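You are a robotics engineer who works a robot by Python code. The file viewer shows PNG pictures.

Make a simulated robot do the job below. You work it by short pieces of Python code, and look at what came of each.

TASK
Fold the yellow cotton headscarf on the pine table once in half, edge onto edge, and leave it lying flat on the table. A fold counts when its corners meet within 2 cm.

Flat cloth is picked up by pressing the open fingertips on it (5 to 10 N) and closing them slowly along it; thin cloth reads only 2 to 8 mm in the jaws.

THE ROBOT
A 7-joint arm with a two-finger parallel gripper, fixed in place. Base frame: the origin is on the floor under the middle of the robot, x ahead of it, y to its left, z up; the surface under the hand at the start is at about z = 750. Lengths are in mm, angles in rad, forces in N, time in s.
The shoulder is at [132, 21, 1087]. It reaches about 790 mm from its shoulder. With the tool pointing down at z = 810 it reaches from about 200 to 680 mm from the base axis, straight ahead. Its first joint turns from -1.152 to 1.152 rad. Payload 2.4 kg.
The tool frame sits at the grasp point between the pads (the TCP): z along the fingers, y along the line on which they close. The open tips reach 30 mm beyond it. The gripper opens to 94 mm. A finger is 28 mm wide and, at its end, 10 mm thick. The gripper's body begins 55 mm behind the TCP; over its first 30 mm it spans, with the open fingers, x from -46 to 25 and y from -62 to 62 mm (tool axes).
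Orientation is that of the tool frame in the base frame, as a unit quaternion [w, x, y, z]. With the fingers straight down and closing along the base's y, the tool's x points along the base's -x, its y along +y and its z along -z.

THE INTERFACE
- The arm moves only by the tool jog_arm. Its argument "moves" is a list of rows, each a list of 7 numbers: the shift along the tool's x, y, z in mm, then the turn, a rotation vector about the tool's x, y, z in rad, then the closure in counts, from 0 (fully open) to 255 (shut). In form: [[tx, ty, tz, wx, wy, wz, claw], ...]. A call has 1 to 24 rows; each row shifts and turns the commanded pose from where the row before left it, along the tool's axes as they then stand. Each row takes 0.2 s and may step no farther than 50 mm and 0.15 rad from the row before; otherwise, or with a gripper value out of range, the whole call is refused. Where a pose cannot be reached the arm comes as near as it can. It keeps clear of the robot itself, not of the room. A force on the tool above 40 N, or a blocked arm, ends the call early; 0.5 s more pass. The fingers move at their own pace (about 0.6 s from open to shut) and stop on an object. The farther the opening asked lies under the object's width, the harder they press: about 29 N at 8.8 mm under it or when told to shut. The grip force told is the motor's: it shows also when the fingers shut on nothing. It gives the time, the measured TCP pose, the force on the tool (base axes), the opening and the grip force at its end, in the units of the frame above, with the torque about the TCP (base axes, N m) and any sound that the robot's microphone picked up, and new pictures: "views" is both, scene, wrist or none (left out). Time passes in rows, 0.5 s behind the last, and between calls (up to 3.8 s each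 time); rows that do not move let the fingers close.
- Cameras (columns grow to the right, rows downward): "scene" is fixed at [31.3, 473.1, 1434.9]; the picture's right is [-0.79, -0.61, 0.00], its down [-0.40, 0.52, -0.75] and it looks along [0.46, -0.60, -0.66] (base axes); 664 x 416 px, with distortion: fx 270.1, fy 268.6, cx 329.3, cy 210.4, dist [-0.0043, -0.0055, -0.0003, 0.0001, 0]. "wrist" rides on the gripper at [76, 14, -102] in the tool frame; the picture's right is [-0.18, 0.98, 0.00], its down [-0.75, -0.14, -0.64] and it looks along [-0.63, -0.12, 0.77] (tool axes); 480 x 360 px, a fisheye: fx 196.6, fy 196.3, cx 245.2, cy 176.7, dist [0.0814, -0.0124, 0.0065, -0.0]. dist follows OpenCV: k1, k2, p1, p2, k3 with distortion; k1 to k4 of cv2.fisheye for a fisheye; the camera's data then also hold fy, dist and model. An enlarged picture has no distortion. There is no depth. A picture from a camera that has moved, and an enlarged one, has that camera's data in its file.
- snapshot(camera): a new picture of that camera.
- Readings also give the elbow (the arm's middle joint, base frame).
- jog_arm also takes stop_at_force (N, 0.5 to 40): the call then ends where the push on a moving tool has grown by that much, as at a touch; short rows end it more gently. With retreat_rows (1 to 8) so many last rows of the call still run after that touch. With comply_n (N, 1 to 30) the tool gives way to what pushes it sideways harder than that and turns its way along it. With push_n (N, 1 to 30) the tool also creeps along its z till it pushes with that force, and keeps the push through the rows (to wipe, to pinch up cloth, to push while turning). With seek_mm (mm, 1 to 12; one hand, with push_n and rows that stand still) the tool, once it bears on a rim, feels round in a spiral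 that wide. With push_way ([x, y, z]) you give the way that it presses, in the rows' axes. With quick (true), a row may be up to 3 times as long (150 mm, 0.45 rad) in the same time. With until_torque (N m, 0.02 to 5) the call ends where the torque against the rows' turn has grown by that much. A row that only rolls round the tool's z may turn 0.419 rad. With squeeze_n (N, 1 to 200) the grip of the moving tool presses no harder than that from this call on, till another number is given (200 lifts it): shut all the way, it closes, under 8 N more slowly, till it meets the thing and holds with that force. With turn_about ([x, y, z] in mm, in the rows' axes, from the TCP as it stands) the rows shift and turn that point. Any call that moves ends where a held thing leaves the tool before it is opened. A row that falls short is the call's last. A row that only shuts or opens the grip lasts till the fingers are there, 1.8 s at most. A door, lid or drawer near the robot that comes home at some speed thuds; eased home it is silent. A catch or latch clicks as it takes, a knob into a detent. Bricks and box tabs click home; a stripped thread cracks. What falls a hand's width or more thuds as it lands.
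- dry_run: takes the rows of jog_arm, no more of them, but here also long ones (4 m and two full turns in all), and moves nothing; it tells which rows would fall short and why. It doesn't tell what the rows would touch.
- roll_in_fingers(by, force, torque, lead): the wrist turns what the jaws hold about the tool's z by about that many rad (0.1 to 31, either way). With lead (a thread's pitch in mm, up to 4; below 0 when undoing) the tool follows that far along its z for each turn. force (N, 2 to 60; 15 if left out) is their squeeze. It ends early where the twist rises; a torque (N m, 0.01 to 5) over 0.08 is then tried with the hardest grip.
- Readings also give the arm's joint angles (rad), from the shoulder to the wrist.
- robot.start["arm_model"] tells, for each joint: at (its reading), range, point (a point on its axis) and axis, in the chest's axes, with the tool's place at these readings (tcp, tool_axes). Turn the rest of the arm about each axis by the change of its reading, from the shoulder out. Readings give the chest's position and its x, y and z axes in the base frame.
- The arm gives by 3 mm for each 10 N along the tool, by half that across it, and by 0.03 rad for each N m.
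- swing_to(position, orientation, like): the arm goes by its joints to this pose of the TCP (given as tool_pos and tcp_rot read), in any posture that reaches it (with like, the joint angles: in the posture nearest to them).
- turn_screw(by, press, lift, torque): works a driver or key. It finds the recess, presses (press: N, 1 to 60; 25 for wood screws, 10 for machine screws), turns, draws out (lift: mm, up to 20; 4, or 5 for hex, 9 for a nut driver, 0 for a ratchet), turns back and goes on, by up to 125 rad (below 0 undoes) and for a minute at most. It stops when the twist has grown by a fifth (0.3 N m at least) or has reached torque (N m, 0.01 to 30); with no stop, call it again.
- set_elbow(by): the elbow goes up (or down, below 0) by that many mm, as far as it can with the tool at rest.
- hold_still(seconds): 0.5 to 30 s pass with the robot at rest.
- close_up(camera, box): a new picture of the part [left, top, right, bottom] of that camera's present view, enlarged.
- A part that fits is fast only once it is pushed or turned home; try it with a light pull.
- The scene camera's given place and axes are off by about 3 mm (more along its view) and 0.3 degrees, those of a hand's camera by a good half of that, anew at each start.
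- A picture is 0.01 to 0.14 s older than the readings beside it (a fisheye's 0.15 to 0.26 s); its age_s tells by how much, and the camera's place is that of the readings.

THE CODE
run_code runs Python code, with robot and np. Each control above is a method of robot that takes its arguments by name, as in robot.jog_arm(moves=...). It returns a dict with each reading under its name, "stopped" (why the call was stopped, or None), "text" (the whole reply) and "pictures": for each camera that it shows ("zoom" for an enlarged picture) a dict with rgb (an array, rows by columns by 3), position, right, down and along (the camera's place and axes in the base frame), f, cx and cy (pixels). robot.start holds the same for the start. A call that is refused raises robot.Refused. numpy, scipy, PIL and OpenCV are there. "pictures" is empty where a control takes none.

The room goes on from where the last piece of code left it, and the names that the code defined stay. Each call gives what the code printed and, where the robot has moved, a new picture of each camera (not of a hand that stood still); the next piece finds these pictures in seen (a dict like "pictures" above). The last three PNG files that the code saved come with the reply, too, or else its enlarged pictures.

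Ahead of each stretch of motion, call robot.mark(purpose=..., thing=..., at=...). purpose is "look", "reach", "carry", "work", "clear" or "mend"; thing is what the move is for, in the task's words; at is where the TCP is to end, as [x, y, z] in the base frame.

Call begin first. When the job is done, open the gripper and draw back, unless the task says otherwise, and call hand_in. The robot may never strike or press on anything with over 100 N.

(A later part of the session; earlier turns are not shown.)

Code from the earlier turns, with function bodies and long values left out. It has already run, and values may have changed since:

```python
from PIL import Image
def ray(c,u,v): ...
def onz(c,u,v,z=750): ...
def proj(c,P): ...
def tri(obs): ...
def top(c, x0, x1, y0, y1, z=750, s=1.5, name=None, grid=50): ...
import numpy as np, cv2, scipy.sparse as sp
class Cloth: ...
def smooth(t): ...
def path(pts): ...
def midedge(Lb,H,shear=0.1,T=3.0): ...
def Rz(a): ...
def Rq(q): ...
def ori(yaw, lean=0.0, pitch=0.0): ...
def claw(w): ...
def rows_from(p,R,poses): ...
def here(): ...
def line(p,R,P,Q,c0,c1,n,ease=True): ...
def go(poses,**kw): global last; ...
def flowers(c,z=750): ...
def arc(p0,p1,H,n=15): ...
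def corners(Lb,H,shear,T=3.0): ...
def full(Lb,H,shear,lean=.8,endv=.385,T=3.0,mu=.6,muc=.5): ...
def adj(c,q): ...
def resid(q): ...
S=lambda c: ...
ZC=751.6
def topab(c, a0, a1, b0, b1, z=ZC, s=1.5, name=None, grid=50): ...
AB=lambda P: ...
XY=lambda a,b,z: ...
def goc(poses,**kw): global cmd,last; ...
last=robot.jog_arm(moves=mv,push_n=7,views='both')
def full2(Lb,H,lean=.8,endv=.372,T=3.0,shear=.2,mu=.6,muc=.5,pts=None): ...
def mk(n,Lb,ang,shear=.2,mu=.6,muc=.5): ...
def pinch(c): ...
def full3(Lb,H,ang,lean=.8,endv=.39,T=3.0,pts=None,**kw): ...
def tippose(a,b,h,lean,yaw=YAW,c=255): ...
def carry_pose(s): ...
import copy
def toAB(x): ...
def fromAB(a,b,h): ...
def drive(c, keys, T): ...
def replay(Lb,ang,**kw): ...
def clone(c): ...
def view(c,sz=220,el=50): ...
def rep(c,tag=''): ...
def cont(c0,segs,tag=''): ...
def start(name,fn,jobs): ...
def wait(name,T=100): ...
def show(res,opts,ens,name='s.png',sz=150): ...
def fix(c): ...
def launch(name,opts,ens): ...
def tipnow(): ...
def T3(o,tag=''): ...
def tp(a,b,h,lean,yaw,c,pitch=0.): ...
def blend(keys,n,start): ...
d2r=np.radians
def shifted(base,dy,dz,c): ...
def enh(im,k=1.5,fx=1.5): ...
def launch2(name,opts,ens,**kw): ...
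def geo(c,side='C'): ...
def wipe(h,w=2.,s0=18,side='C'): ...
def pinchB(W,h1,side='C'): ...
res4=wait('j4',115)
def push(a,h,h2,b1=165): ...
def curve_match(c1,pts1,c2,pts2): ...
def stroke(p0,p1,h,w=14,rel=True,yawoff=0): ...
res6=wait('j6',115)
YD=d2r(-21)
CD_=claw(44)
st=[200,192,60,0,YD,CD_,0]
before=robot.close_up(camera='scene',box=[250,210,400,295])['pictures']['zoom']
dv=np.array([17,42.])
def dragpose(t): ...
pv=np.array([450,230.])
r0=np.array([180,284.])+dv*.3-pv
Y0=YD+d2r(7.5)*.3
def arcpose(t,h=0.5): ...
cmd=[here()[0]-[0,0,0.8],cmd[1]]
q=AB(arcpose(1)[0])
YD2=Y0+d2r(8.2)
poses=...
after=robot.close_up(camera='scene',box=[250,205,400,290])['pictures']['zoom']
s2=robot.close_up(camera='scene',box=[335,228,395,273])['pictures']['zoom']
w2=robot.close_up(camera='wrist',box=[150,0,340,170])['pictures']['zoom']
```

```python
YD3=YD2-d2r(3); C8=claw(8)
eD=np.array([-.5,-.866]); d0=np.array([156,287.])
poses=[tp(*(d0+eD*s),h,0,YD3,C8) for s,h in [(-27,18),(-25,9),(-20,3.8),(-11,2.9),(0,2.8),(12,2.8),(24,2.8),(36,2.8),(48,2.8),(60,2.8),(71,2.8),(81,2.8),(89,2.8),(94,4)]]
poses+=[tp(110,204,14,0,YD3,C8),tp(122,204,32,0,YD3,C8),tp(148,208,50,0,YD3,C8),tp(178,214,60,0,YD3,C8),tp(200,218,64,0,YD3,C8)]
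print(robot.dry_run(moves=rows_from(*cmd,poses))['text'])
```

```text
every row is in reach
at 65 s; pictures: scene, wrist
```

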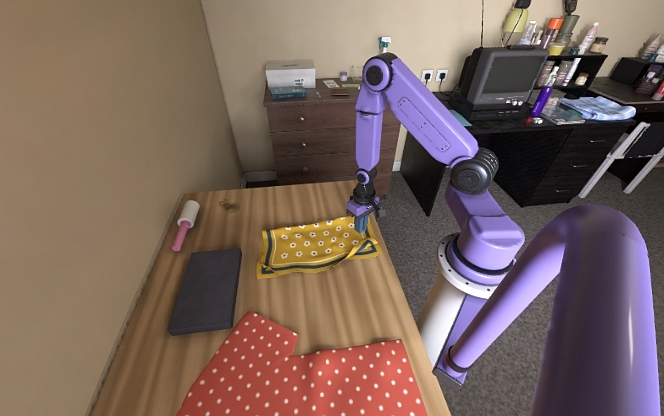

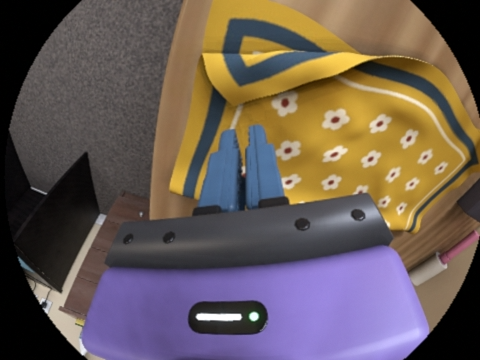

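```python
robot.mark(purpose='work',thing='yellow cotton headscarf',at=poses[13][0].tolist())
PD=poses
r=goc(PD[:7]+[tp(*(d0+eD*31),2.8,0,YD3,C8)],views='both'); print(tipnow())
s2=robot.close_up(camera='scene',box=[335,228,395,273])['pictures']['zoom']
w2=robot.close_up(camera='wrist',box=[170,50,330,190])['pictures']['zoom']
```

```text
stopped: None
time: 66.6
tool_pos: [283.7, -83.8, 784.4]
tcp_rot: [0.001, 0.12, 0.993, 0.001]
ft_force: [-0.5, 0.1, -0.7]
wrist_torque: [-0.01, 0.0, 0.03]
grip_width: 7.6
grip_force: 0.1
joint angles: [0.895, -1.002, 1.037, 2.442, 0.003, -0.337, 0.344]
elbow: [346.0, -79.7, 1247.5]
joints allow a turn about the tool's z of: [3.142, -3.316]
chest position: [0.1, 0.2, 1120.3]
chest axes: [[1.0, 0.0, 0.0], [0.0, 1.0, 0.0], [0.0, 0.0, 1.0]]
cmd [283.3 -84.6 784.4] ab [141.4 259.9]
[141.4 259.9   2.8]
at 67 s; pictures: scene, wrist, 153_zoom.png, 154_zoom.png
```

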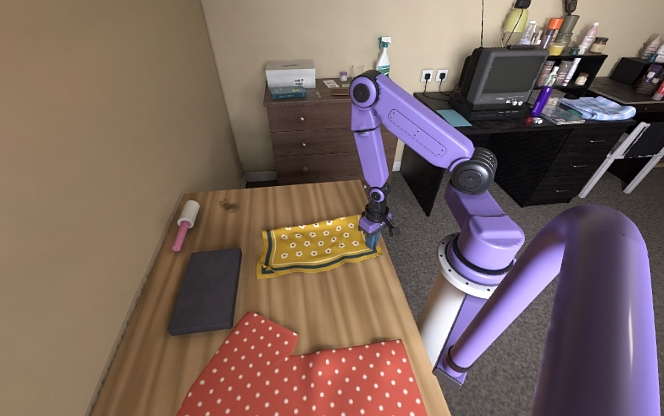

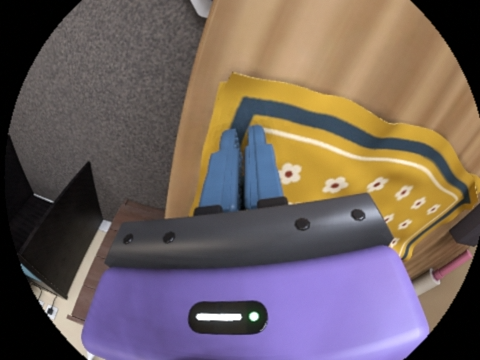

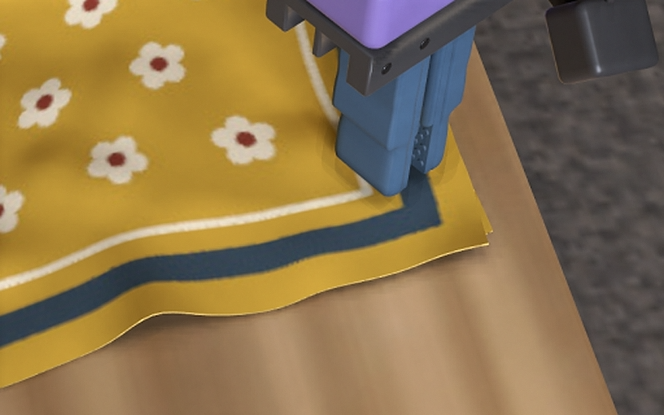

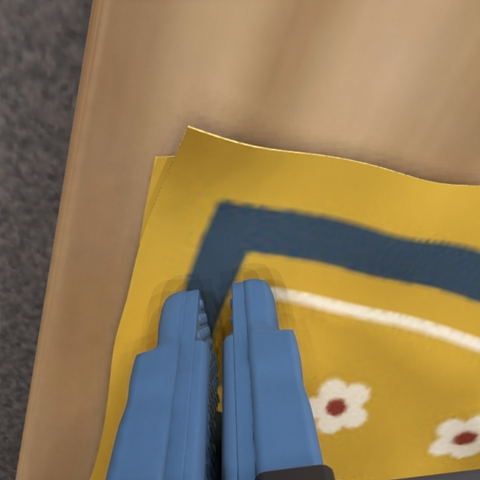

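```python
q=d0+eD*31; YC2=d2r(-2)
poses=[tp(*q,9,0,YD3,C8),tp(q[0]+4,q[1],24,0,YD3,C8)]
st=[q[0]+4,q[1],24,0,YD3,C8,0]
poses+=blend([[195,259,52,0,d2r(-12),C8,0],[300,254,66,0,d2r(-8),C8,0],[405,248,56,0,d2r(-4),C8,0],[452,242,34,0,YC2,C8,0]],11,st)
poses+=[poses[-1]]
robot.mark(purpose='reach',thing='yellow cotton headscarf',at=tp(456,238,5,0,YC2,C8)[0].tolist())
r=goc(poses,views='both'); print(tipnow())
after=robot.close_up(camera='scene',box=[245,205,395,290])['pictures']['zoom']
topab(S(after),60,560,130,440,s=1.8,name='a.png');
s2=robot.close_up(camera='scene',box=[248,250,298,285])['pictures']['zoom']
w2=robot.close_up(camera='wrist',box=[240,60,370,190])['pictures']['zoom']
Image.fromarray(enh(s2['rgb'],1,1.4)).save('b.png'); Image.fromarray(enh(w2['rgb'],1,1.6)).save('c.png')
```

```text
stopped: None
time: 69.8
tool_pos: [490.7, 149.0, 814.8]
tcp_rot: [0.0, 0.019, 1.0, 0.0]
ft_force: [0.2, 0.0, 0.6]
wrist_torque: [-0.04, -0.01, 0.03]
grip_width: 7.6
grip_force: 0.1
joint angles: [0.368, -0.86, 1.063, 1.597, 0.003, 0.482, 0.529]
elbow: [360.6, 77.0, 1240.4]
joints allow a turn about the tool's z of: [2.443, -3.491]
chest position: [0.1, 0.2, 1120.3]
chest axes: [[1.0, 0.0, 0.0], [0.0, 1.0, 0.0], [0.0, 0.0, 1.0]]
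cmd [490.7 148.5 815.6] ab [452.3 241.6]
[452.3 241.6  33.2]
at 70 s; pictures: scene, wrist, a.png, b.png, c.png
```

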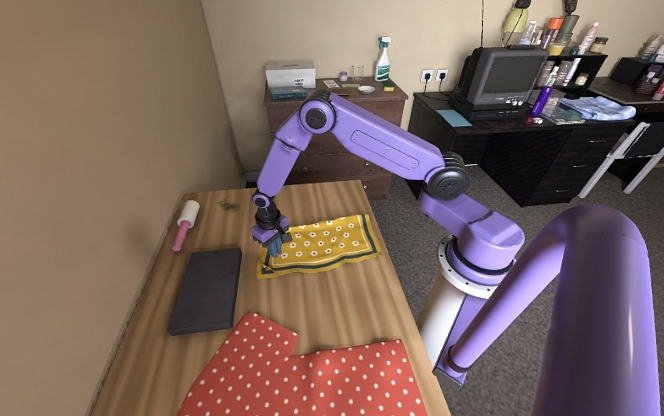

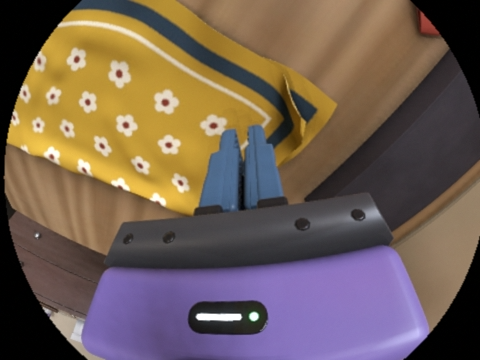

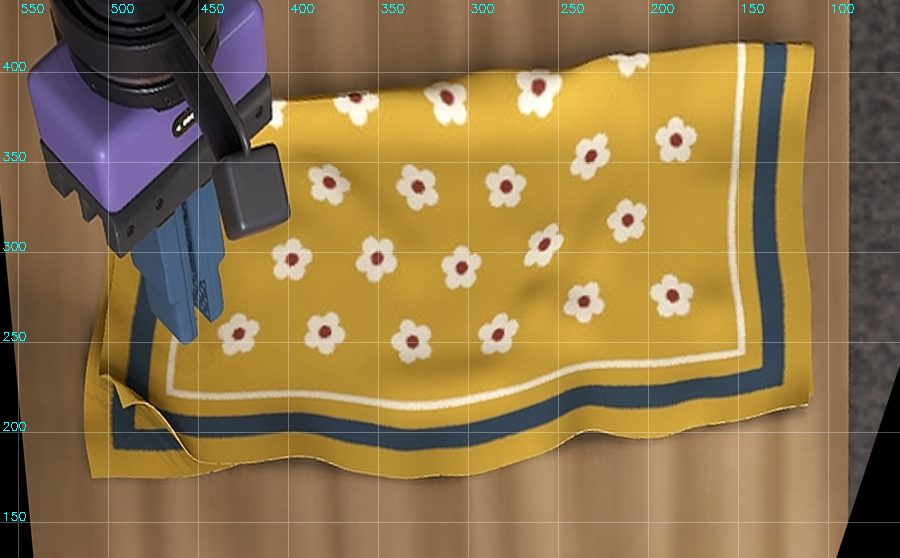

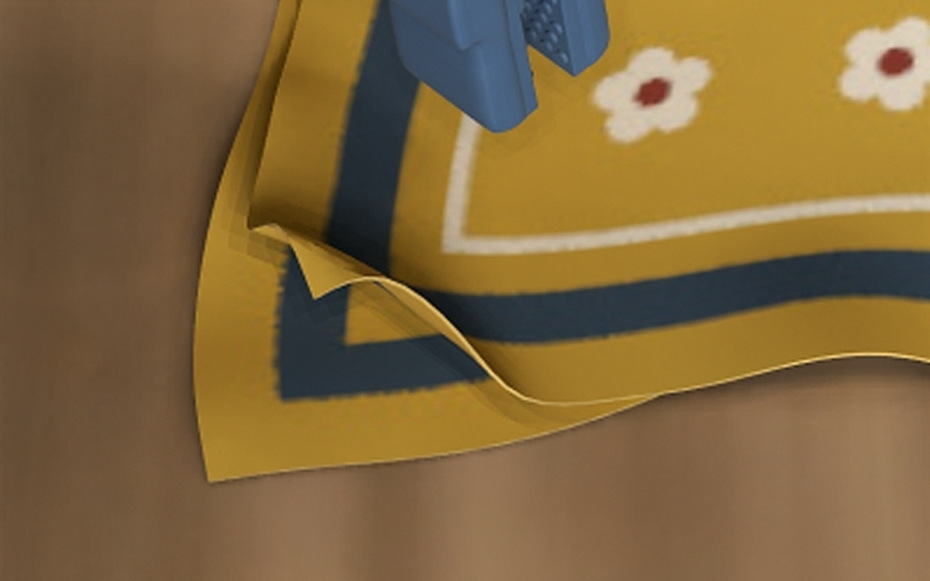

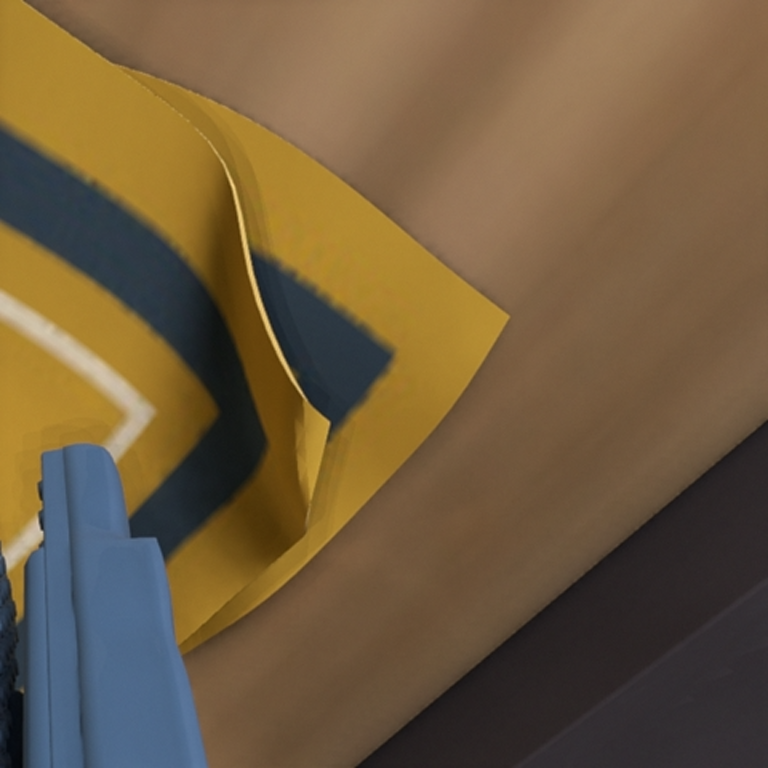

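```python
Pt=T3([(S(s2),314/1.4,298/1.4),(w2,330/1.6,422/1.6)],'tip')
Pw=T3([(S(s2),447/1.4,249/1.4),(w2,150/1.6,411/1.6)],'white')
PB=T3([(S(s2),209/1.4,482/1.4),(w2,511/1.6,318/1.6)],'B')
T3([(S(s2),281/1.4,401/1.4),(w2,395/1.6,353/1.6)],'B blue')
T3([(S(s2),248/1.4,226/1.4),(w2,305/1.6,535/1.6)],'side kink')
print(np.linalg.norm(Pt-Pw))
for h in (2,4,6): print(h,AB(onz(w2,219/1.6,412/1.6,z=ZC+h)))
for h in (8,14,20): print(h,AB(onz(w2,268/1.6,447/1.6,z=ZC+h)))
curve_match(w2,np.array([(305,397),(270,335),(248,265),(232,180),(200,130),(150,90)])/1.6,S(s2),np.array([(314,298),(350,282),(380,277),(410,292),(450,335),(490,375),(530,401),(590,403),(660,395)])/1.4)
```

```text
tip [489.5 203.4] 13.7 [0.8 0.8]
white [467.5 222.2] -0.4 [0.7 0.7]
B [509.7 175.6] -0.3 [1.1 1.1]
B blue [497.  190.5] 0.8 [0.7 0.7]
side kink [502.3 222.5] 12.5 [0.3 0.3]
32.23478340656571
2 [478.1 215.3]
4 [477.2 214.8]
6 [476.4 214.3]
8 [487.2 214.2]
14 [484.3 212.7]
20 [481.4 211.2]
[190.6 248.1] [481.5 202. ] 18.25 0.2
[168.8 209.4] [470.  197.5] 18.5 0.2
[155.  165.6] [463.3 192.4] 10.0 0.1
[145.  112.5] [454.8 184.9] 5.0 0.3
[125.   81.2] [447.3 182.5] 1.5 0.4
[93.8 56.2] [438.  182.5] -0.25 0.1
at 70 s; pictures: none, as the robot has not moved
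```

```python
w3=robot.close_up(camera='wrist',box=[265,90,325,160])['pictures']['zoom']
s3=robot.close_up(camera='scene',box=[255,260,280,278])['pictures']['zoom']
def gam(im,fx):
    im=im.astype(float)/255; im=np.clip(im*1.35,0,1)**.8
    return cv2.resize((im*255).astype(np.uint8),None,fx=fx,fy=fx,interpolation=cv2.INTER_CUBIC)
Image.fromarray(gam(w3['rgb'],1.9)).save('a.png'); Image.fromarray(gam(s3['rgb'],1.4)).save('b.png')
```

```text
at 70 s; pictures: a.png, b.png
```

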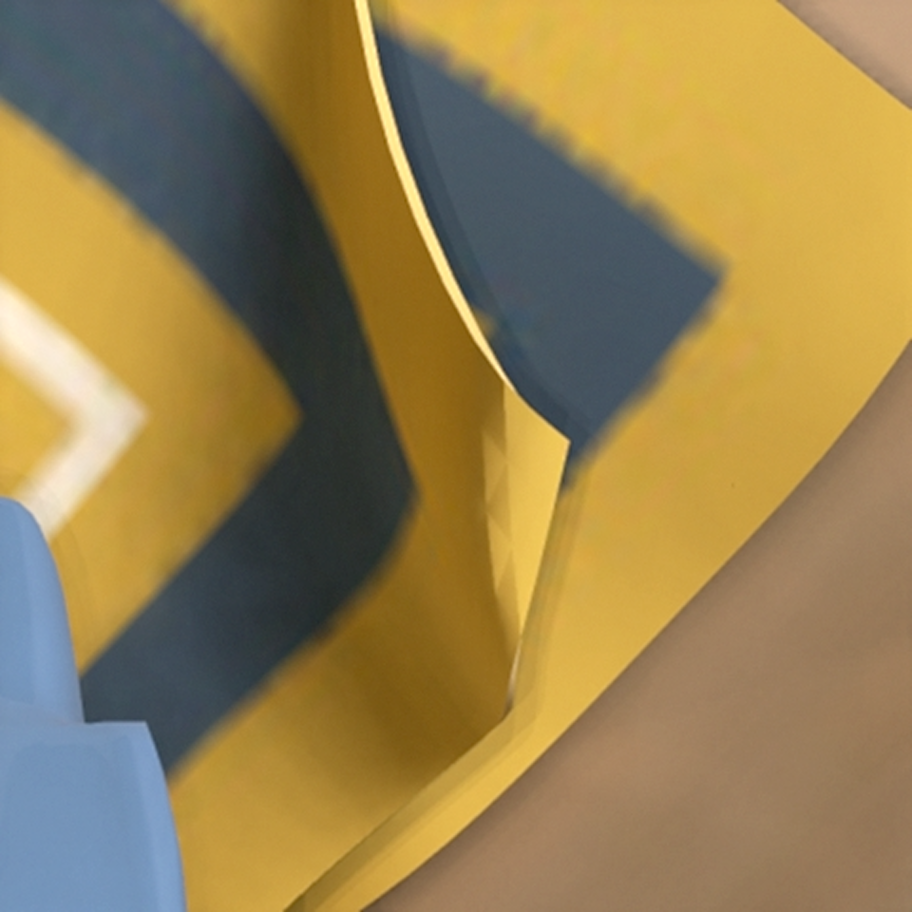

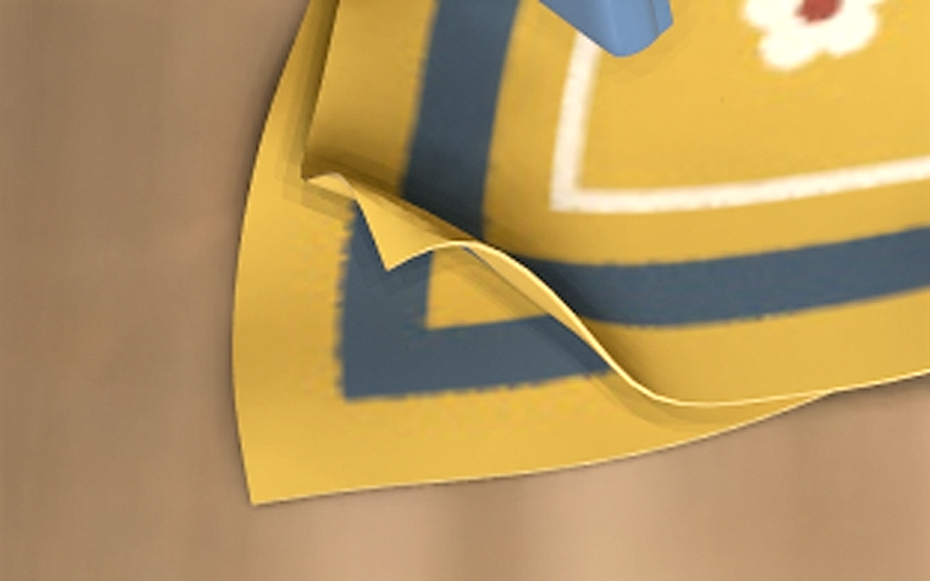

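```python
Wc=np.array([467.5,222.2]); eC=np.array([.73,-.683]); nC=np.array([.683,.73])
def spread(s_in,gap,h_in,lean):
    # s_in: inner pad's place on the diagonal; h_in: height of the inner finger's lowest point
    l=d2r(lean); s=s_in+gap/2*np.cos(l); h=h_in+(gap/2+7)*np.sin(-l)
    return tp(*(Wc+eC*s+nC*1.0),h,l,YC2,claw(gap))
poses=[spread(-20,16,33,-3),spread(-13,24,29,-7),spread(-10,24,23,-10),spread(-10,24,16,-10),spread(-11.5,24,10,-10),spread(-13,24,5,-10),spread(-14,24,1.5,-10),spread(-14,24,-0.8,-10)]
robot.mark(purpose='work',thing='yellow cotton headscarf',at=spread(-14,72,-0.8,0)[0].tolist())
r=goc(poses,views='both'); print(tipnow())
w3=robot.close_up(camera='wrist',box=[215,75,335,195])['pictures']['zoom']
s3=robot.close_up(camera='scene',box=[248,252,293,282])['pictures']['zoom']
Image.fromarray(gam(w3['rgb'],1.6)).save('a.png'); Image.fromarray(gam(s3['rgb'],1.3)).save('b.png')
```

```text
stopped: None
time: 71.6
tool_pos: [488.4, 166.9, 786.0]
tcp_rot: [0.004, 0.02, 0.996, 0.086]
ft_force: [0.3, 0.5, 6.1]
wrist_torque: [-0.09, 0.04, 0.02]
grip_width: 23.9
grip_force: 0.1
joint angles: [0.454, -0.937, 1.157, 1.55, 0.412, 0.374, 0.143]
elbow: [366.0, 72.9, 1215.2]
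joints allow a turn about the tool's z of: [3.316, -3.316]
chest position: [-0.0, 0.2, 1120.3]
chest axes: [[1.0, 0.0, 0.0001], [0.0, 1.0, 0.0], [-0.0001, 0.0, 1.0]]
cmd [488.4 166.  783.6] ab [463.4 227.3]
[467.2 223.9   4.8]
at 72 s; pictures: scene, wrist, a.png, b.png
```

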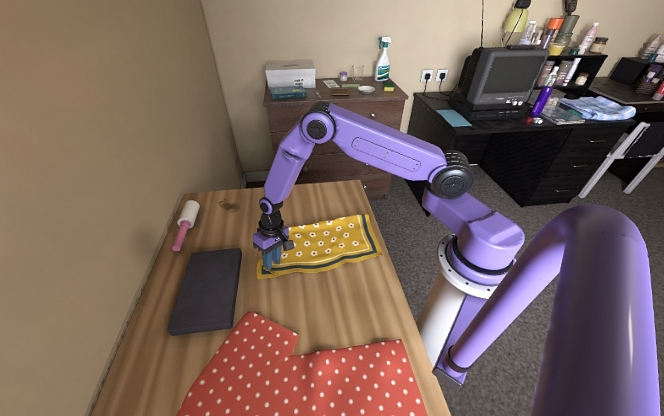

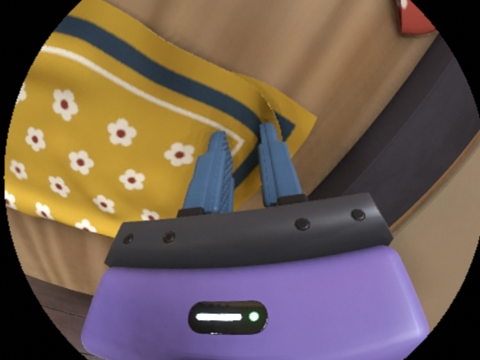

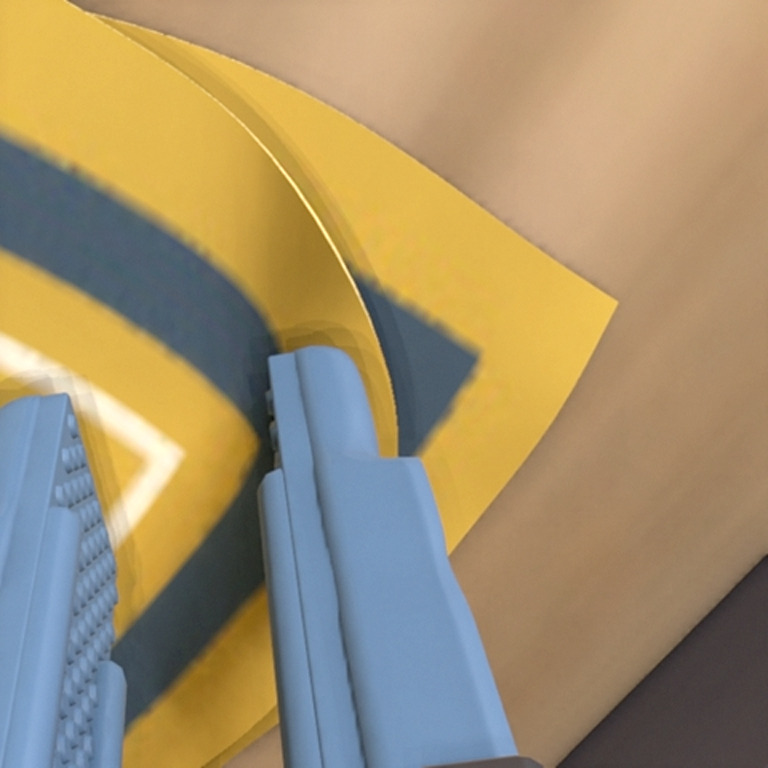

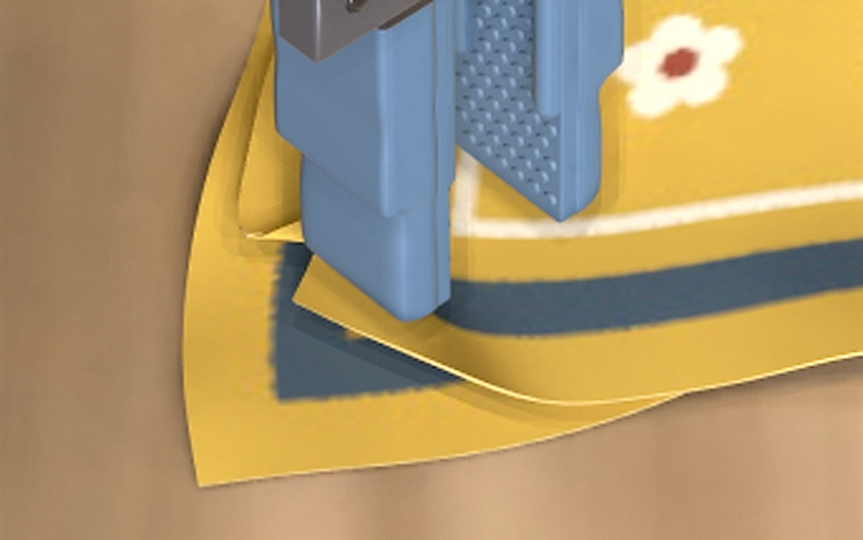

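```python
poses=[spread(-14,g,h,l) for g,h,l in [(28,-.3,-8),(32,-.2,-6.2),(36,-.3,-4.8),(40,-.4,-3.7),(44,-.5,-2.8)]]
r=goc(poses,views='both'); print(tipnow())
w3=robot.close_up(camera='wrist',box=[215,75,335,195])['pictures']['zoom']
s3=robot.close_up(camera='scene',box=[248,252,293,282])['pictures']['zoom']
Image.fromarray(gam(w3['rgb'],1.6)).save('a.png'); Image.fromarray(gam(s3['rgb'],1.3)).save('b.png')
```

```text
stopped: None
time: 73.1
tool_pos: [490.4, 181.0, 782.8]
tcp_rot: [-0.001, 0.018, 1.0, 0.023]
ft_force: [-0.1, -0.9, 3.5]
wrist_torque: [-0.11, 0.02, -0.03]
grip_width: 44.4
grip_force: 0.6
joint angles: [0.298, -0.826, 1.164, 1.525, 0.093, 0.431, 0.482]
elbow: [368.9, 103.1, 1211.0]
joints allow a turn about the tool's z of: [2.618, -3.491]
chest position: [0.1, 0.2, 1120.3]
chest axes: [[1.0, 0.0, 0.0], [0.0, 1.0, 0.0], [0.0, 0.0, 1.0]]
cmd [488.9 179.9 782.5] ab [474.8 218.8]
[475.7 217.8   1.2]
at 73 s; pictures: scene, wrist, a.png, b.png
```

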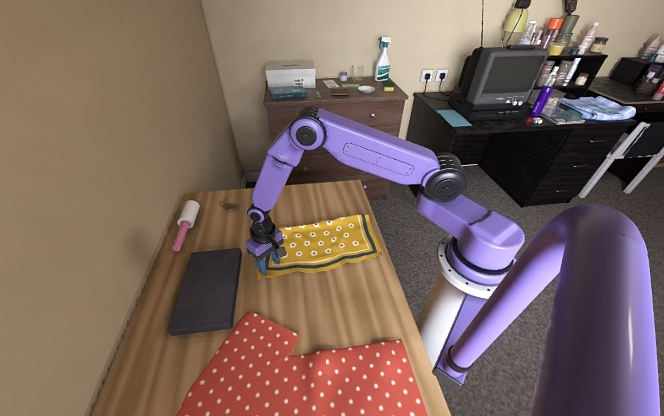

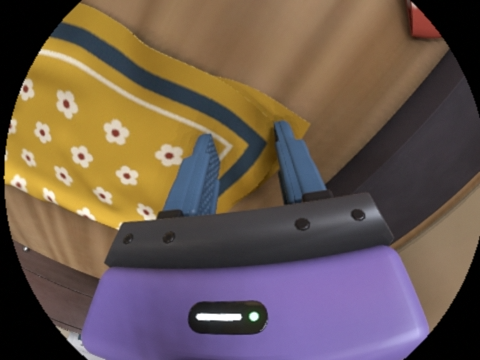

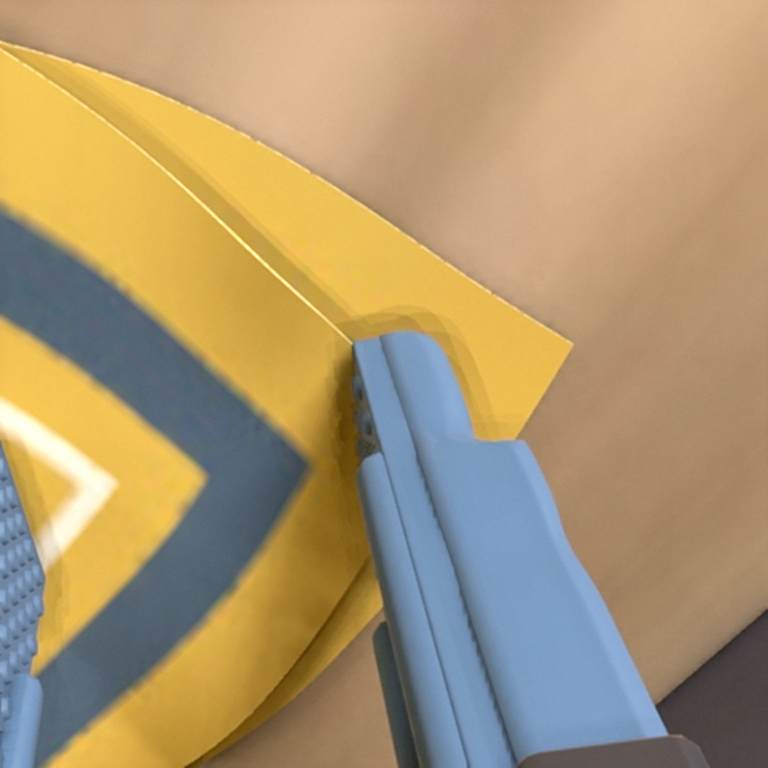

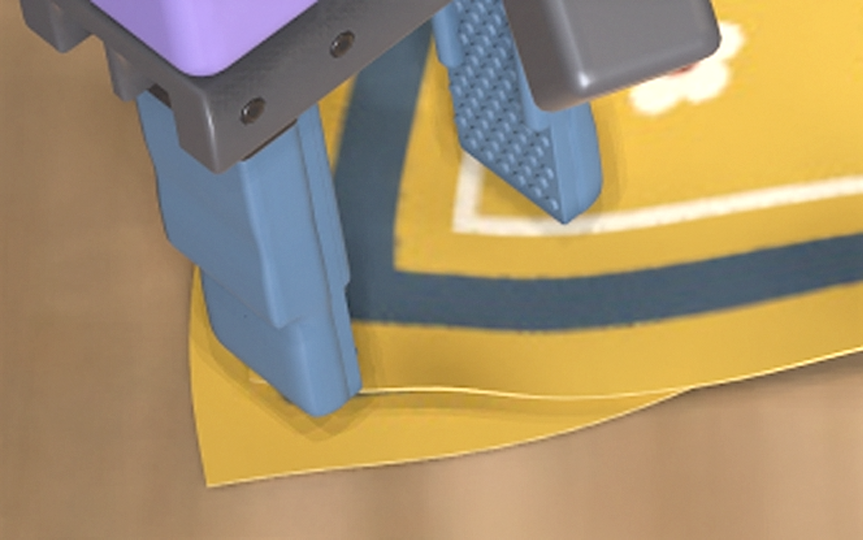

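```python
for nm,uv,h in [('top blue',(311,466),2),('top blue in',(206,474),2),('top white',(116,484),2),('B',(573,344),0),('top edge',(353,345),2.5),('top edge',(180,183),2.5),('top side',(368,555),2),('top side',(280,680),2)]:
    print(nm,AB(onz(w3,uv[0]/1.6,uv[1]/1.6,z=ZC+h)))
for nm,uv,h in [('tip?',(252,379),2),('top blue in',(394,269),2),('top white',(455,232),2),('B',(207,486),0),('top edge',(360,390),2.5)]:
    print('scene',nm,AB(onz(S(s3),uv[0]/1.3,uv[1]/1.3,z=ZC+h)))
s4=robot.close_up(camera='scene',box=[252,264,276,281])['pictures']['zoom']
Image.fromarray(gam(s4['rgb'],1.3)).save('b.png')
topab(last['pictures']['wrist'],400,540,150,290,z=ZC+1.5,s=6,name='a.png',grid=10);
```

```text
top blue [490.  207.7]
top blue in [478.4 216. ]
top white [468.7 223.5]
B [509.5 176.8]
top edge [484.1 190.9]
top edge [455.3 185.7]
top side [505.7 215.2]
top side [508.3 241. ]
scene tip? [500.5 193.5]
scene top blue in [477.1 213.5]
scene top white [466.7 220.1]
scene B [507.3 174.1]
scene top edge [482.  188.3]
at 73 s; pictures: b.png, a.png
```

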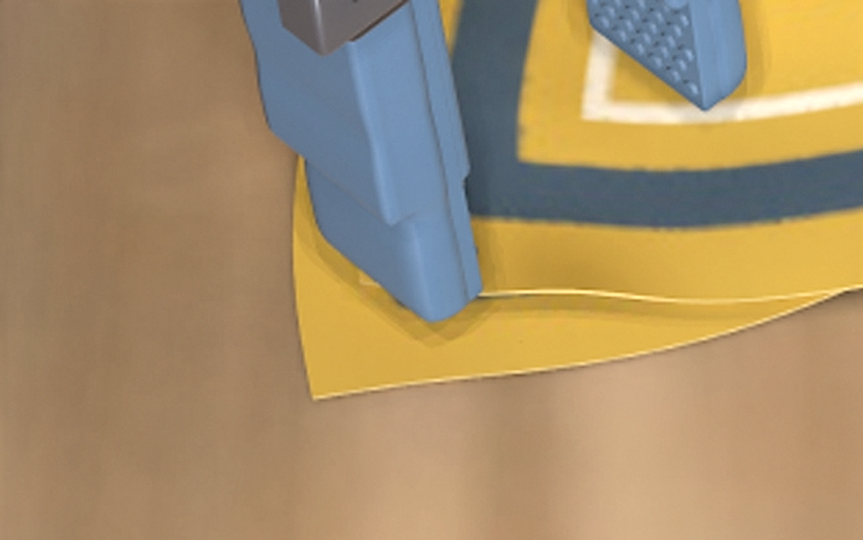

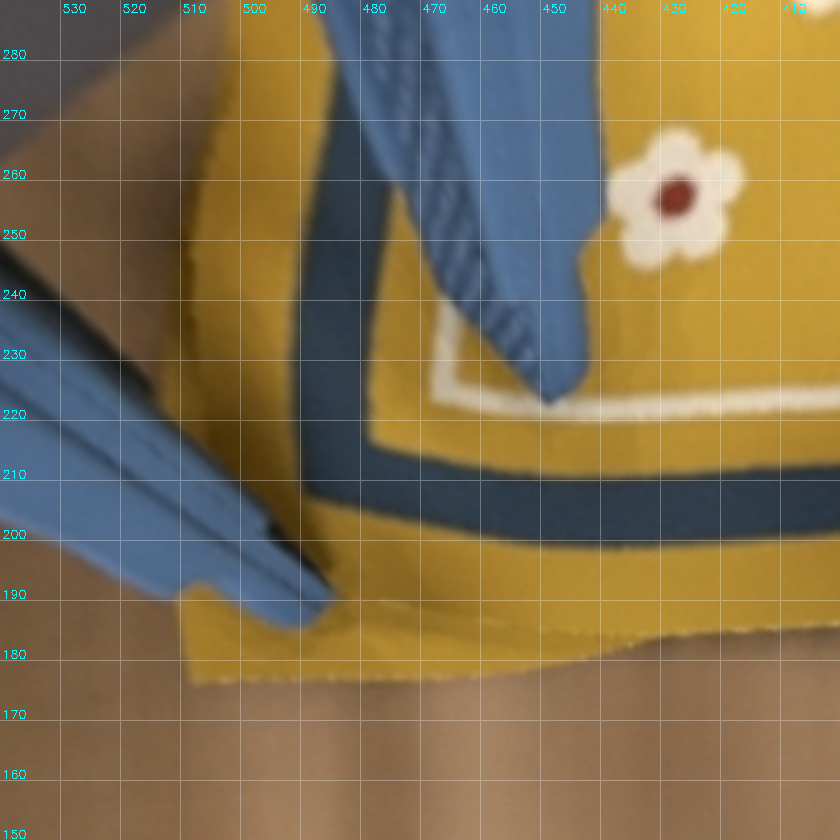

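```python
poses=[spread(-14,g,h,l) for g,h,l in [(44,-.5,-1.7),(48,-.5,-1.45),(52,-.5,-1.3),(56,-.5,-1.2)]]
r=goc(poses,views='both'); print(tipnow())
w3=robot.close_up(camera='wrist',box=[215,75,335,195])['pictures']['zoom']
s3=robot.close_up(camera='scene',box=[248,255,288,285])['pictures']['zoom']
Image.fromarray(gam(s3['rgb'],1.3)).save('b.png')
topab(w3,440,540,150,250,z=ZC+1.5,s=8,name='a.png',grid=10);
```

```text
stopped: None
time: 74.2
tool_pos: [488.8, 187.2, 782.4]
tcp_rot: [0.002, 0.019, 1.0, 0.01]
ft_force: [-0.3, 0.0, 2.5]
wrist_torque: [-0.14, 0.02, -0.02]
grip_width: 56.5
grip_force: 0.4
joint angles: [0.269, -0.817, 1.169, 1.515, 0.031, 0.445, 0.559]
elbow: [365.1, 109.0, 1211.5]
joints allow a turn about the tool's z of: [2.618, -3.491]
chest position: [0.1, 0.2, 1120.3]
chest axes: [[1.0, 0.0, 0.0], [0.0, 1.0, 0.0], [0.0, 0.0, 1.0]]
cmd [489.1 186.8 781.8] ab [478.  213.3]
[478.5 212.9   0.8]
at 74 s; pictures: scene, wrist, b.png, a.png
```

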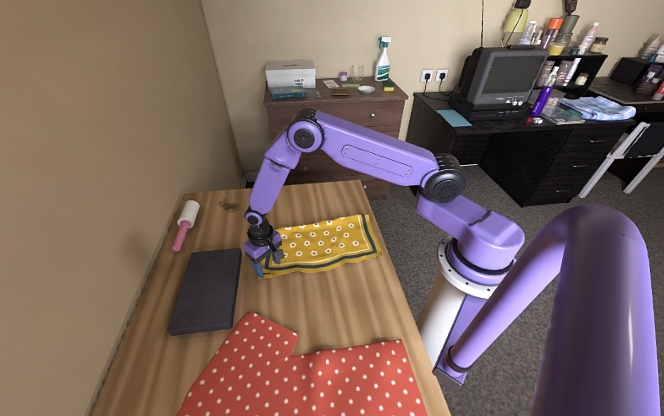

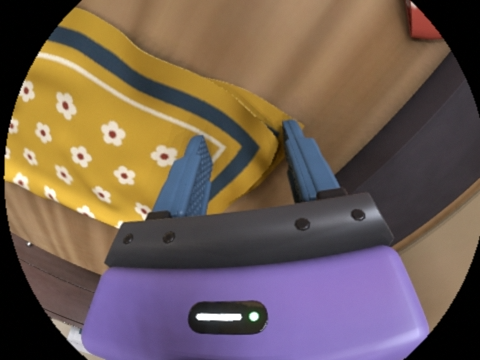

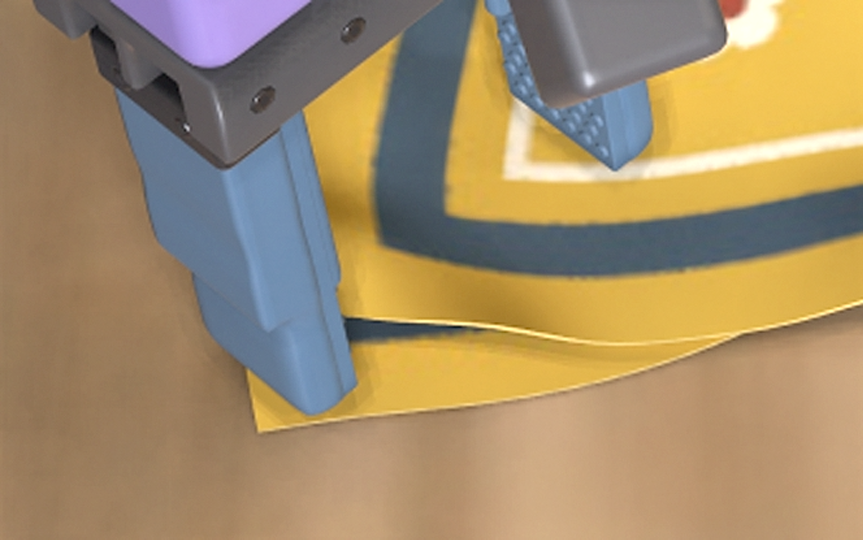

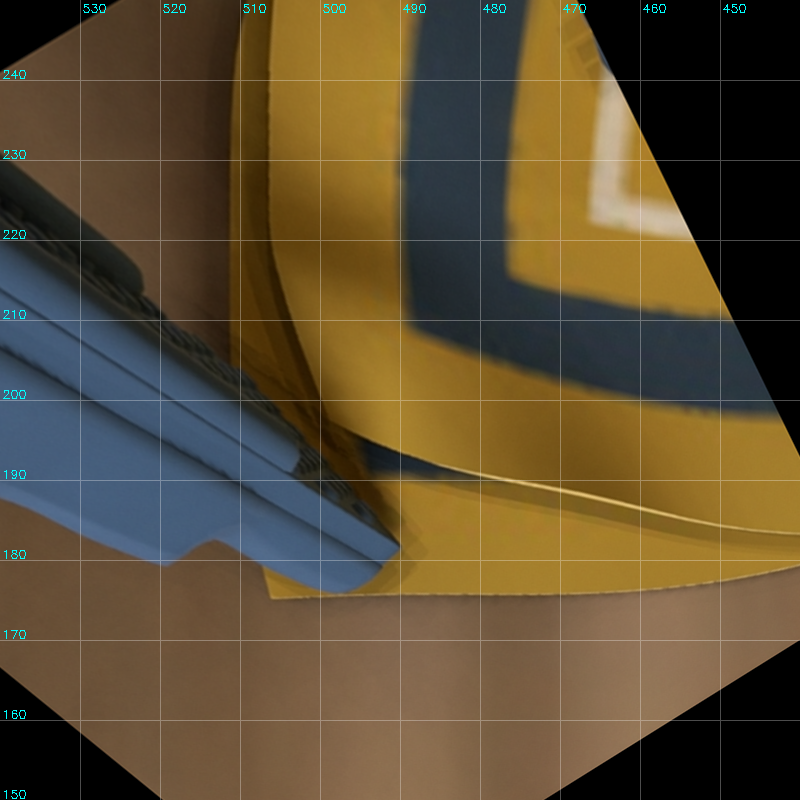

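```python
w4=robot.close_up(camera='wrist',box=[215,95,305,185])['pictures']['zoom']
Image.fromarray(gam(w4['rgb'],1.9)).save('a.png')
def wp(a,b): return proj(w3,XY(a,b,ZC+1.5))[0]
for nm,ab_,uv in [('blue',(489,209),(383,243)),('blue in',(476.5,215.5),(446,216)),('white',(466,222.5),(505,180)),('B',(506.2,175.2),(258,432))]:
    T3([(S(s3),uv[0]/1.3,uv[1]/1.3),(w3,*wp(*ab_))],nm)
curve_match(w3,[tuple(wp(*q).round(1)) for q in [(490,193),(480,190.5),(470,188.7),(460,186.3),(450,184)]],S(s3),np.array([(300,316),(345,318),(400,320),(450,323),(500,328),(550,336),(600,342),(650,343),(700,339),(750,331)])/1.3)
```

```text
blue [486.3 206.2] 6.4 [0.7 0.7]
blue in [477.1 217. ] -2.2 [0.6 0.6]
white [467.7 227.3] -7.4 [0.5 0.5]
B [506.9 175.3] -0.9 [0.6 0.6]
(np.float64(217.1), np.float64(252.8)) [489.2 192.3] 3.5 0.2
(np.float64(185.1), np.float64(219.3)) [478.9 189.5] 4.75 0.1
(np.float64(148.8), np.float64(186.3)) [469.5 188.1] 3.5 0.3
(np.float64(111.6), np.float64(148.4)) [459.9 186.2] 2.0 0.4
(np.float64(71.4), np.float64(108.0)) [450.1 184.2] 0.75 0.2
at 74 s; pictures: a.png
```

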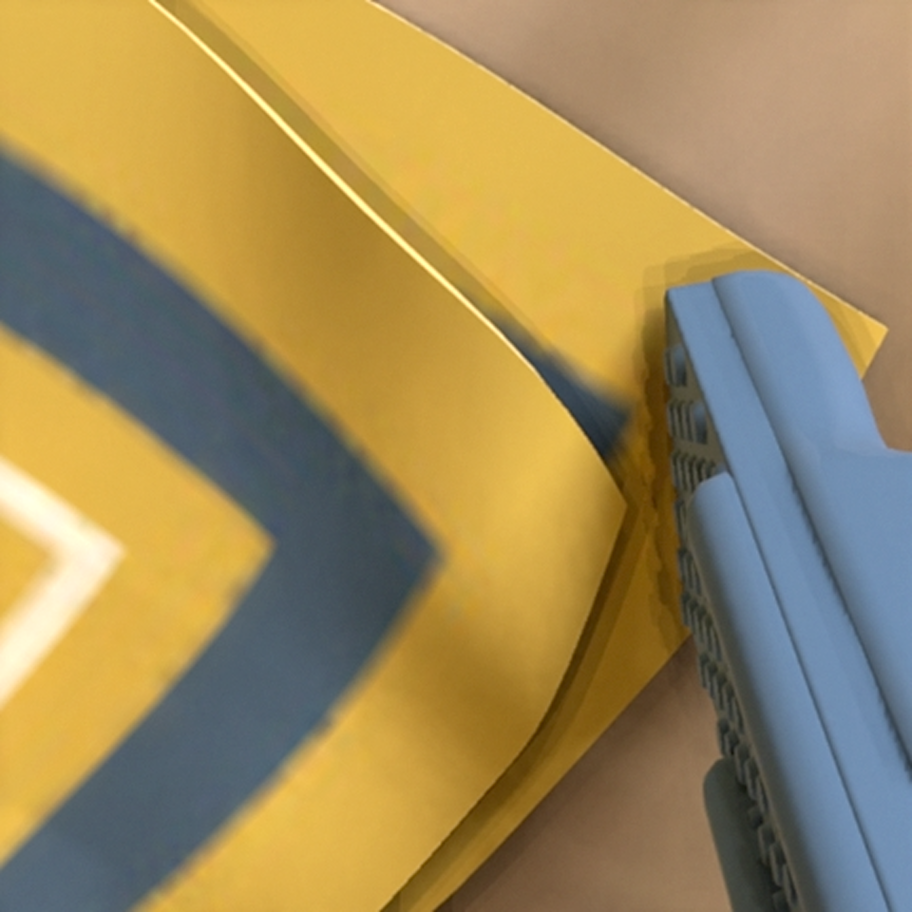

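```python
def pull(a0,dv):
    def f(c):
        us=np.arange(27)*400/26; E=c.at(np.c_[us,np.zeros(27)]); k=np.abs(E[:,0]-a0).argmin(); p=E[k,:2]+[0,1]
        kf=lambda t,h:[*(p+np.array(dv)*t),h,0,0,0,2]
        return [([kf(0,20),kf(0,0.3)],.3),([kf(0,.3),kf(.5,.3)],.5),([kf(.5,.3),kf(1,.3)],.5),([kf(1,.3),kf(1,25)],.3)]
    return f
opts={'390':pull(392,(0,-18)),'390+a':pull(392,(6,-18)),'390-a':pull(392,(-5,-18))}
ens2=[res6[8][0],res4[5][0],res4[7][0]]
for c in ens2:
    f=c.at([(0,0),(0,400),(400,0),(400,400),(200,0)]); print('start',(f[0]-f[1])[:2],(f[2]-f[3])[:2],f[4])
launch2('j7',opts,ens2,muf=1.5); res7=wait('j7',115)
if res7: show(res7,opts,ens2+[] if len(ens2)%2==0 else ens2,sz=100) if False else [print(nm,[( (lambda f:(np.round((f[0]-f[1])[:2]).tolist(),np.round((f[2]-f[3])[:2]).tolist(),round(f[4,1])))(res7[i*3+j][0].at([(0,0),(0,400),(400,0),(400,400),(200,0)]))) for j in range(3)]) for i,nm in enumerate(opts)]
```

```text
start [-9.  -9.6] [-3.1  1.8] [315.7 166.1   0. ]
start [-6.5 -7.1] [-0.3 -1. ] [317.9 171.8   0. ]
start [-8.2 -7.2] [-2.5 -2.5] [315.9 166.9   0. ]
390 [([-9.0, -10.0], [-3.0, 2.0], 166), ([-7.0, -9.0], [-0.0, -1.0], 171), ([-8.0, -8.0], [-2.0, -2.0], 166)]
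390+a [([-9.0, -10.0], [-3.0, 2.0], 166), ([-7.0, -9.0], [-0.0, -1.0], 171), ([-8.0, -8.0], [-2.0, -2.0], 166)]
390-a [([-9.0, -10.0], [-3.0, 2.0], 166), ([-7.0, -9.0], [-0.0, -1.0], 171), ([-8.0, -8.0], [-2.0, -2.0], 166)]
at 74 s; pictures: none, as the robot has not moved
```

```python
def pulltest(c0,a0,dv):
    c=fix(copy.copy(c0)); c.x=c0.x.copy(); c.v=c0.v*0; c.cj=c0.cj.copy()
    E=c.at(np.c_[np.arange(27)*400/26,np.zeros(27)]); k=np.abs(E[:,0]-a0).argmin()
    c.pin=c.I[[k-1,k],0]; x0=c.x[c.pin].copy(); d=np.array([dv[0],-dv[1],0])/1e3
    F=[(0,0),(0,400),(400,0),(400,400),(200,0)]; f0=c.at(F)
    c.run(.6,lambda t:x0+d*t); c.pin=np.array([],int); c.run(.2); f=c.at(F)-f0
    print(a0,dv,'D',f[0,:2],'C',f[2,:2],'mid',f[4,:2],'B',f[3,:2])
for dv in ((0,-18),(6,-18),(-6,-18)):
    for c in ens2: pulltest(c,398,dv)
```

```text
398 (0, -18) D [-1.9  1.6] C [ -2.7 -13.2] mid [-3.5 -6. ] B [ 0. -0.]
398 (0, -18) D [-0.3 -0.7] C [-2.2 -2.4] mid [-1.5 -8.1] B [ 0. -0.]
398 (0, -18) D [-1.  -0.6] C [-1.8 -7.5] mid [-2.  -5.8] B [ 0.  -0.1]
398 (6, -18) D [-0.4  2.1] C [-1.2 -9.4] mid [-1.7 -5. ] B [-0.1 -0.3]
398 (6, -18) D [ 1.4 -1.7] C [ 0.1 -2.1] mid [ 0.6 -8.7] B [0. 0.]
398 (6, -18) D [ 0.8 -2.4] C [ 0.5 -5.1] mid [ 0.4 -5.7] B [-0.  -0.5]
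398 (-6, -18) D [-4.3  3.4] C [ -5.4 -15.6] mid [-6.4 -6.7] B [ 0. -0.]
398 (-6, -18) D [-3.   0.3] C [-5.2 -4.3] mid [-4.7 -8.4] B [ 0. -0.]
398 (-6, -18) D [-3.4  0.9] C [ -4.7 -12.2] mid [-5.2 -6.8] B [-0.  -0.2]
at 74 s; pictures: none, as the robot has not moved
```

```python
q=tipnow(); YB=d2r(44)
poses=[spread(-14,56,5,-1),spread(-14,56,16,0)]
st=[*AB(poses[-1][0]),16,0,YC2,claw(56),0]
poses+=blend([[462,207,30,0,d2r(9),claw(40),0],[425,194,32,0,d2r(28),claw(8),0],[392,186,22,0,YB,255,0],[388,185,11,0,YB,255,0]],10,st)
poses+=[poses[-1]]
robot.mark(purpose='reach',thing='yellow cotton headscarf',at=tp(388,185,0,0,YB,255)[0].tolist())
r=goc(poses,views='both'); print(tipnow())
before=robot.close_up(camera='scene',box=[245,205,395,290])['pictures']['zoom']
wb=robot.close_up(camera='wrist',box=[150,30,330,210])['pictures']['zoom']
Image.fromarray(gam(wb['rgb'],1.6)).save('b.png')
topab(S(before),60,560,130,440,s=1.8,name='a.png');
topab(wb,310,540,140,260,z=ZC+1,s=4,name='c.png',grid=10);
```

```text
stopped: None
time: 77.1
tool_pos: [404.5, 146.3, 792.4]
tcp_rot: [-0.002, -0.374, 0.928, -0.002]
ft_force: [-0.1, -0.3, 0.7]
wrist_torque: [0.0, 0.02, -0.03]
grip_width: 0.2
grip_force: 22.7
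joint angles: [0.45, -1.075, 1.033, 1.88, -0.016, 0.232, -0.124]
elbow: [340.0, 95.2, 1245.6]
joints allow a turn about the tool's z of: [3.142, -2.793]
chest position: [0.1, 0.2, 1120.3]
chest axes: [[1.0, 0.0, 0.0], [0.0, 1.0, 0.0], [0.0, 0.0, 1.0]]
cmd [405.2 143.5 792.6] ab [389.5 182.6]
[389.3 182.6  10.8]
at 77 s; pictures: scene, wrist, b.png, a.png, c.png
```

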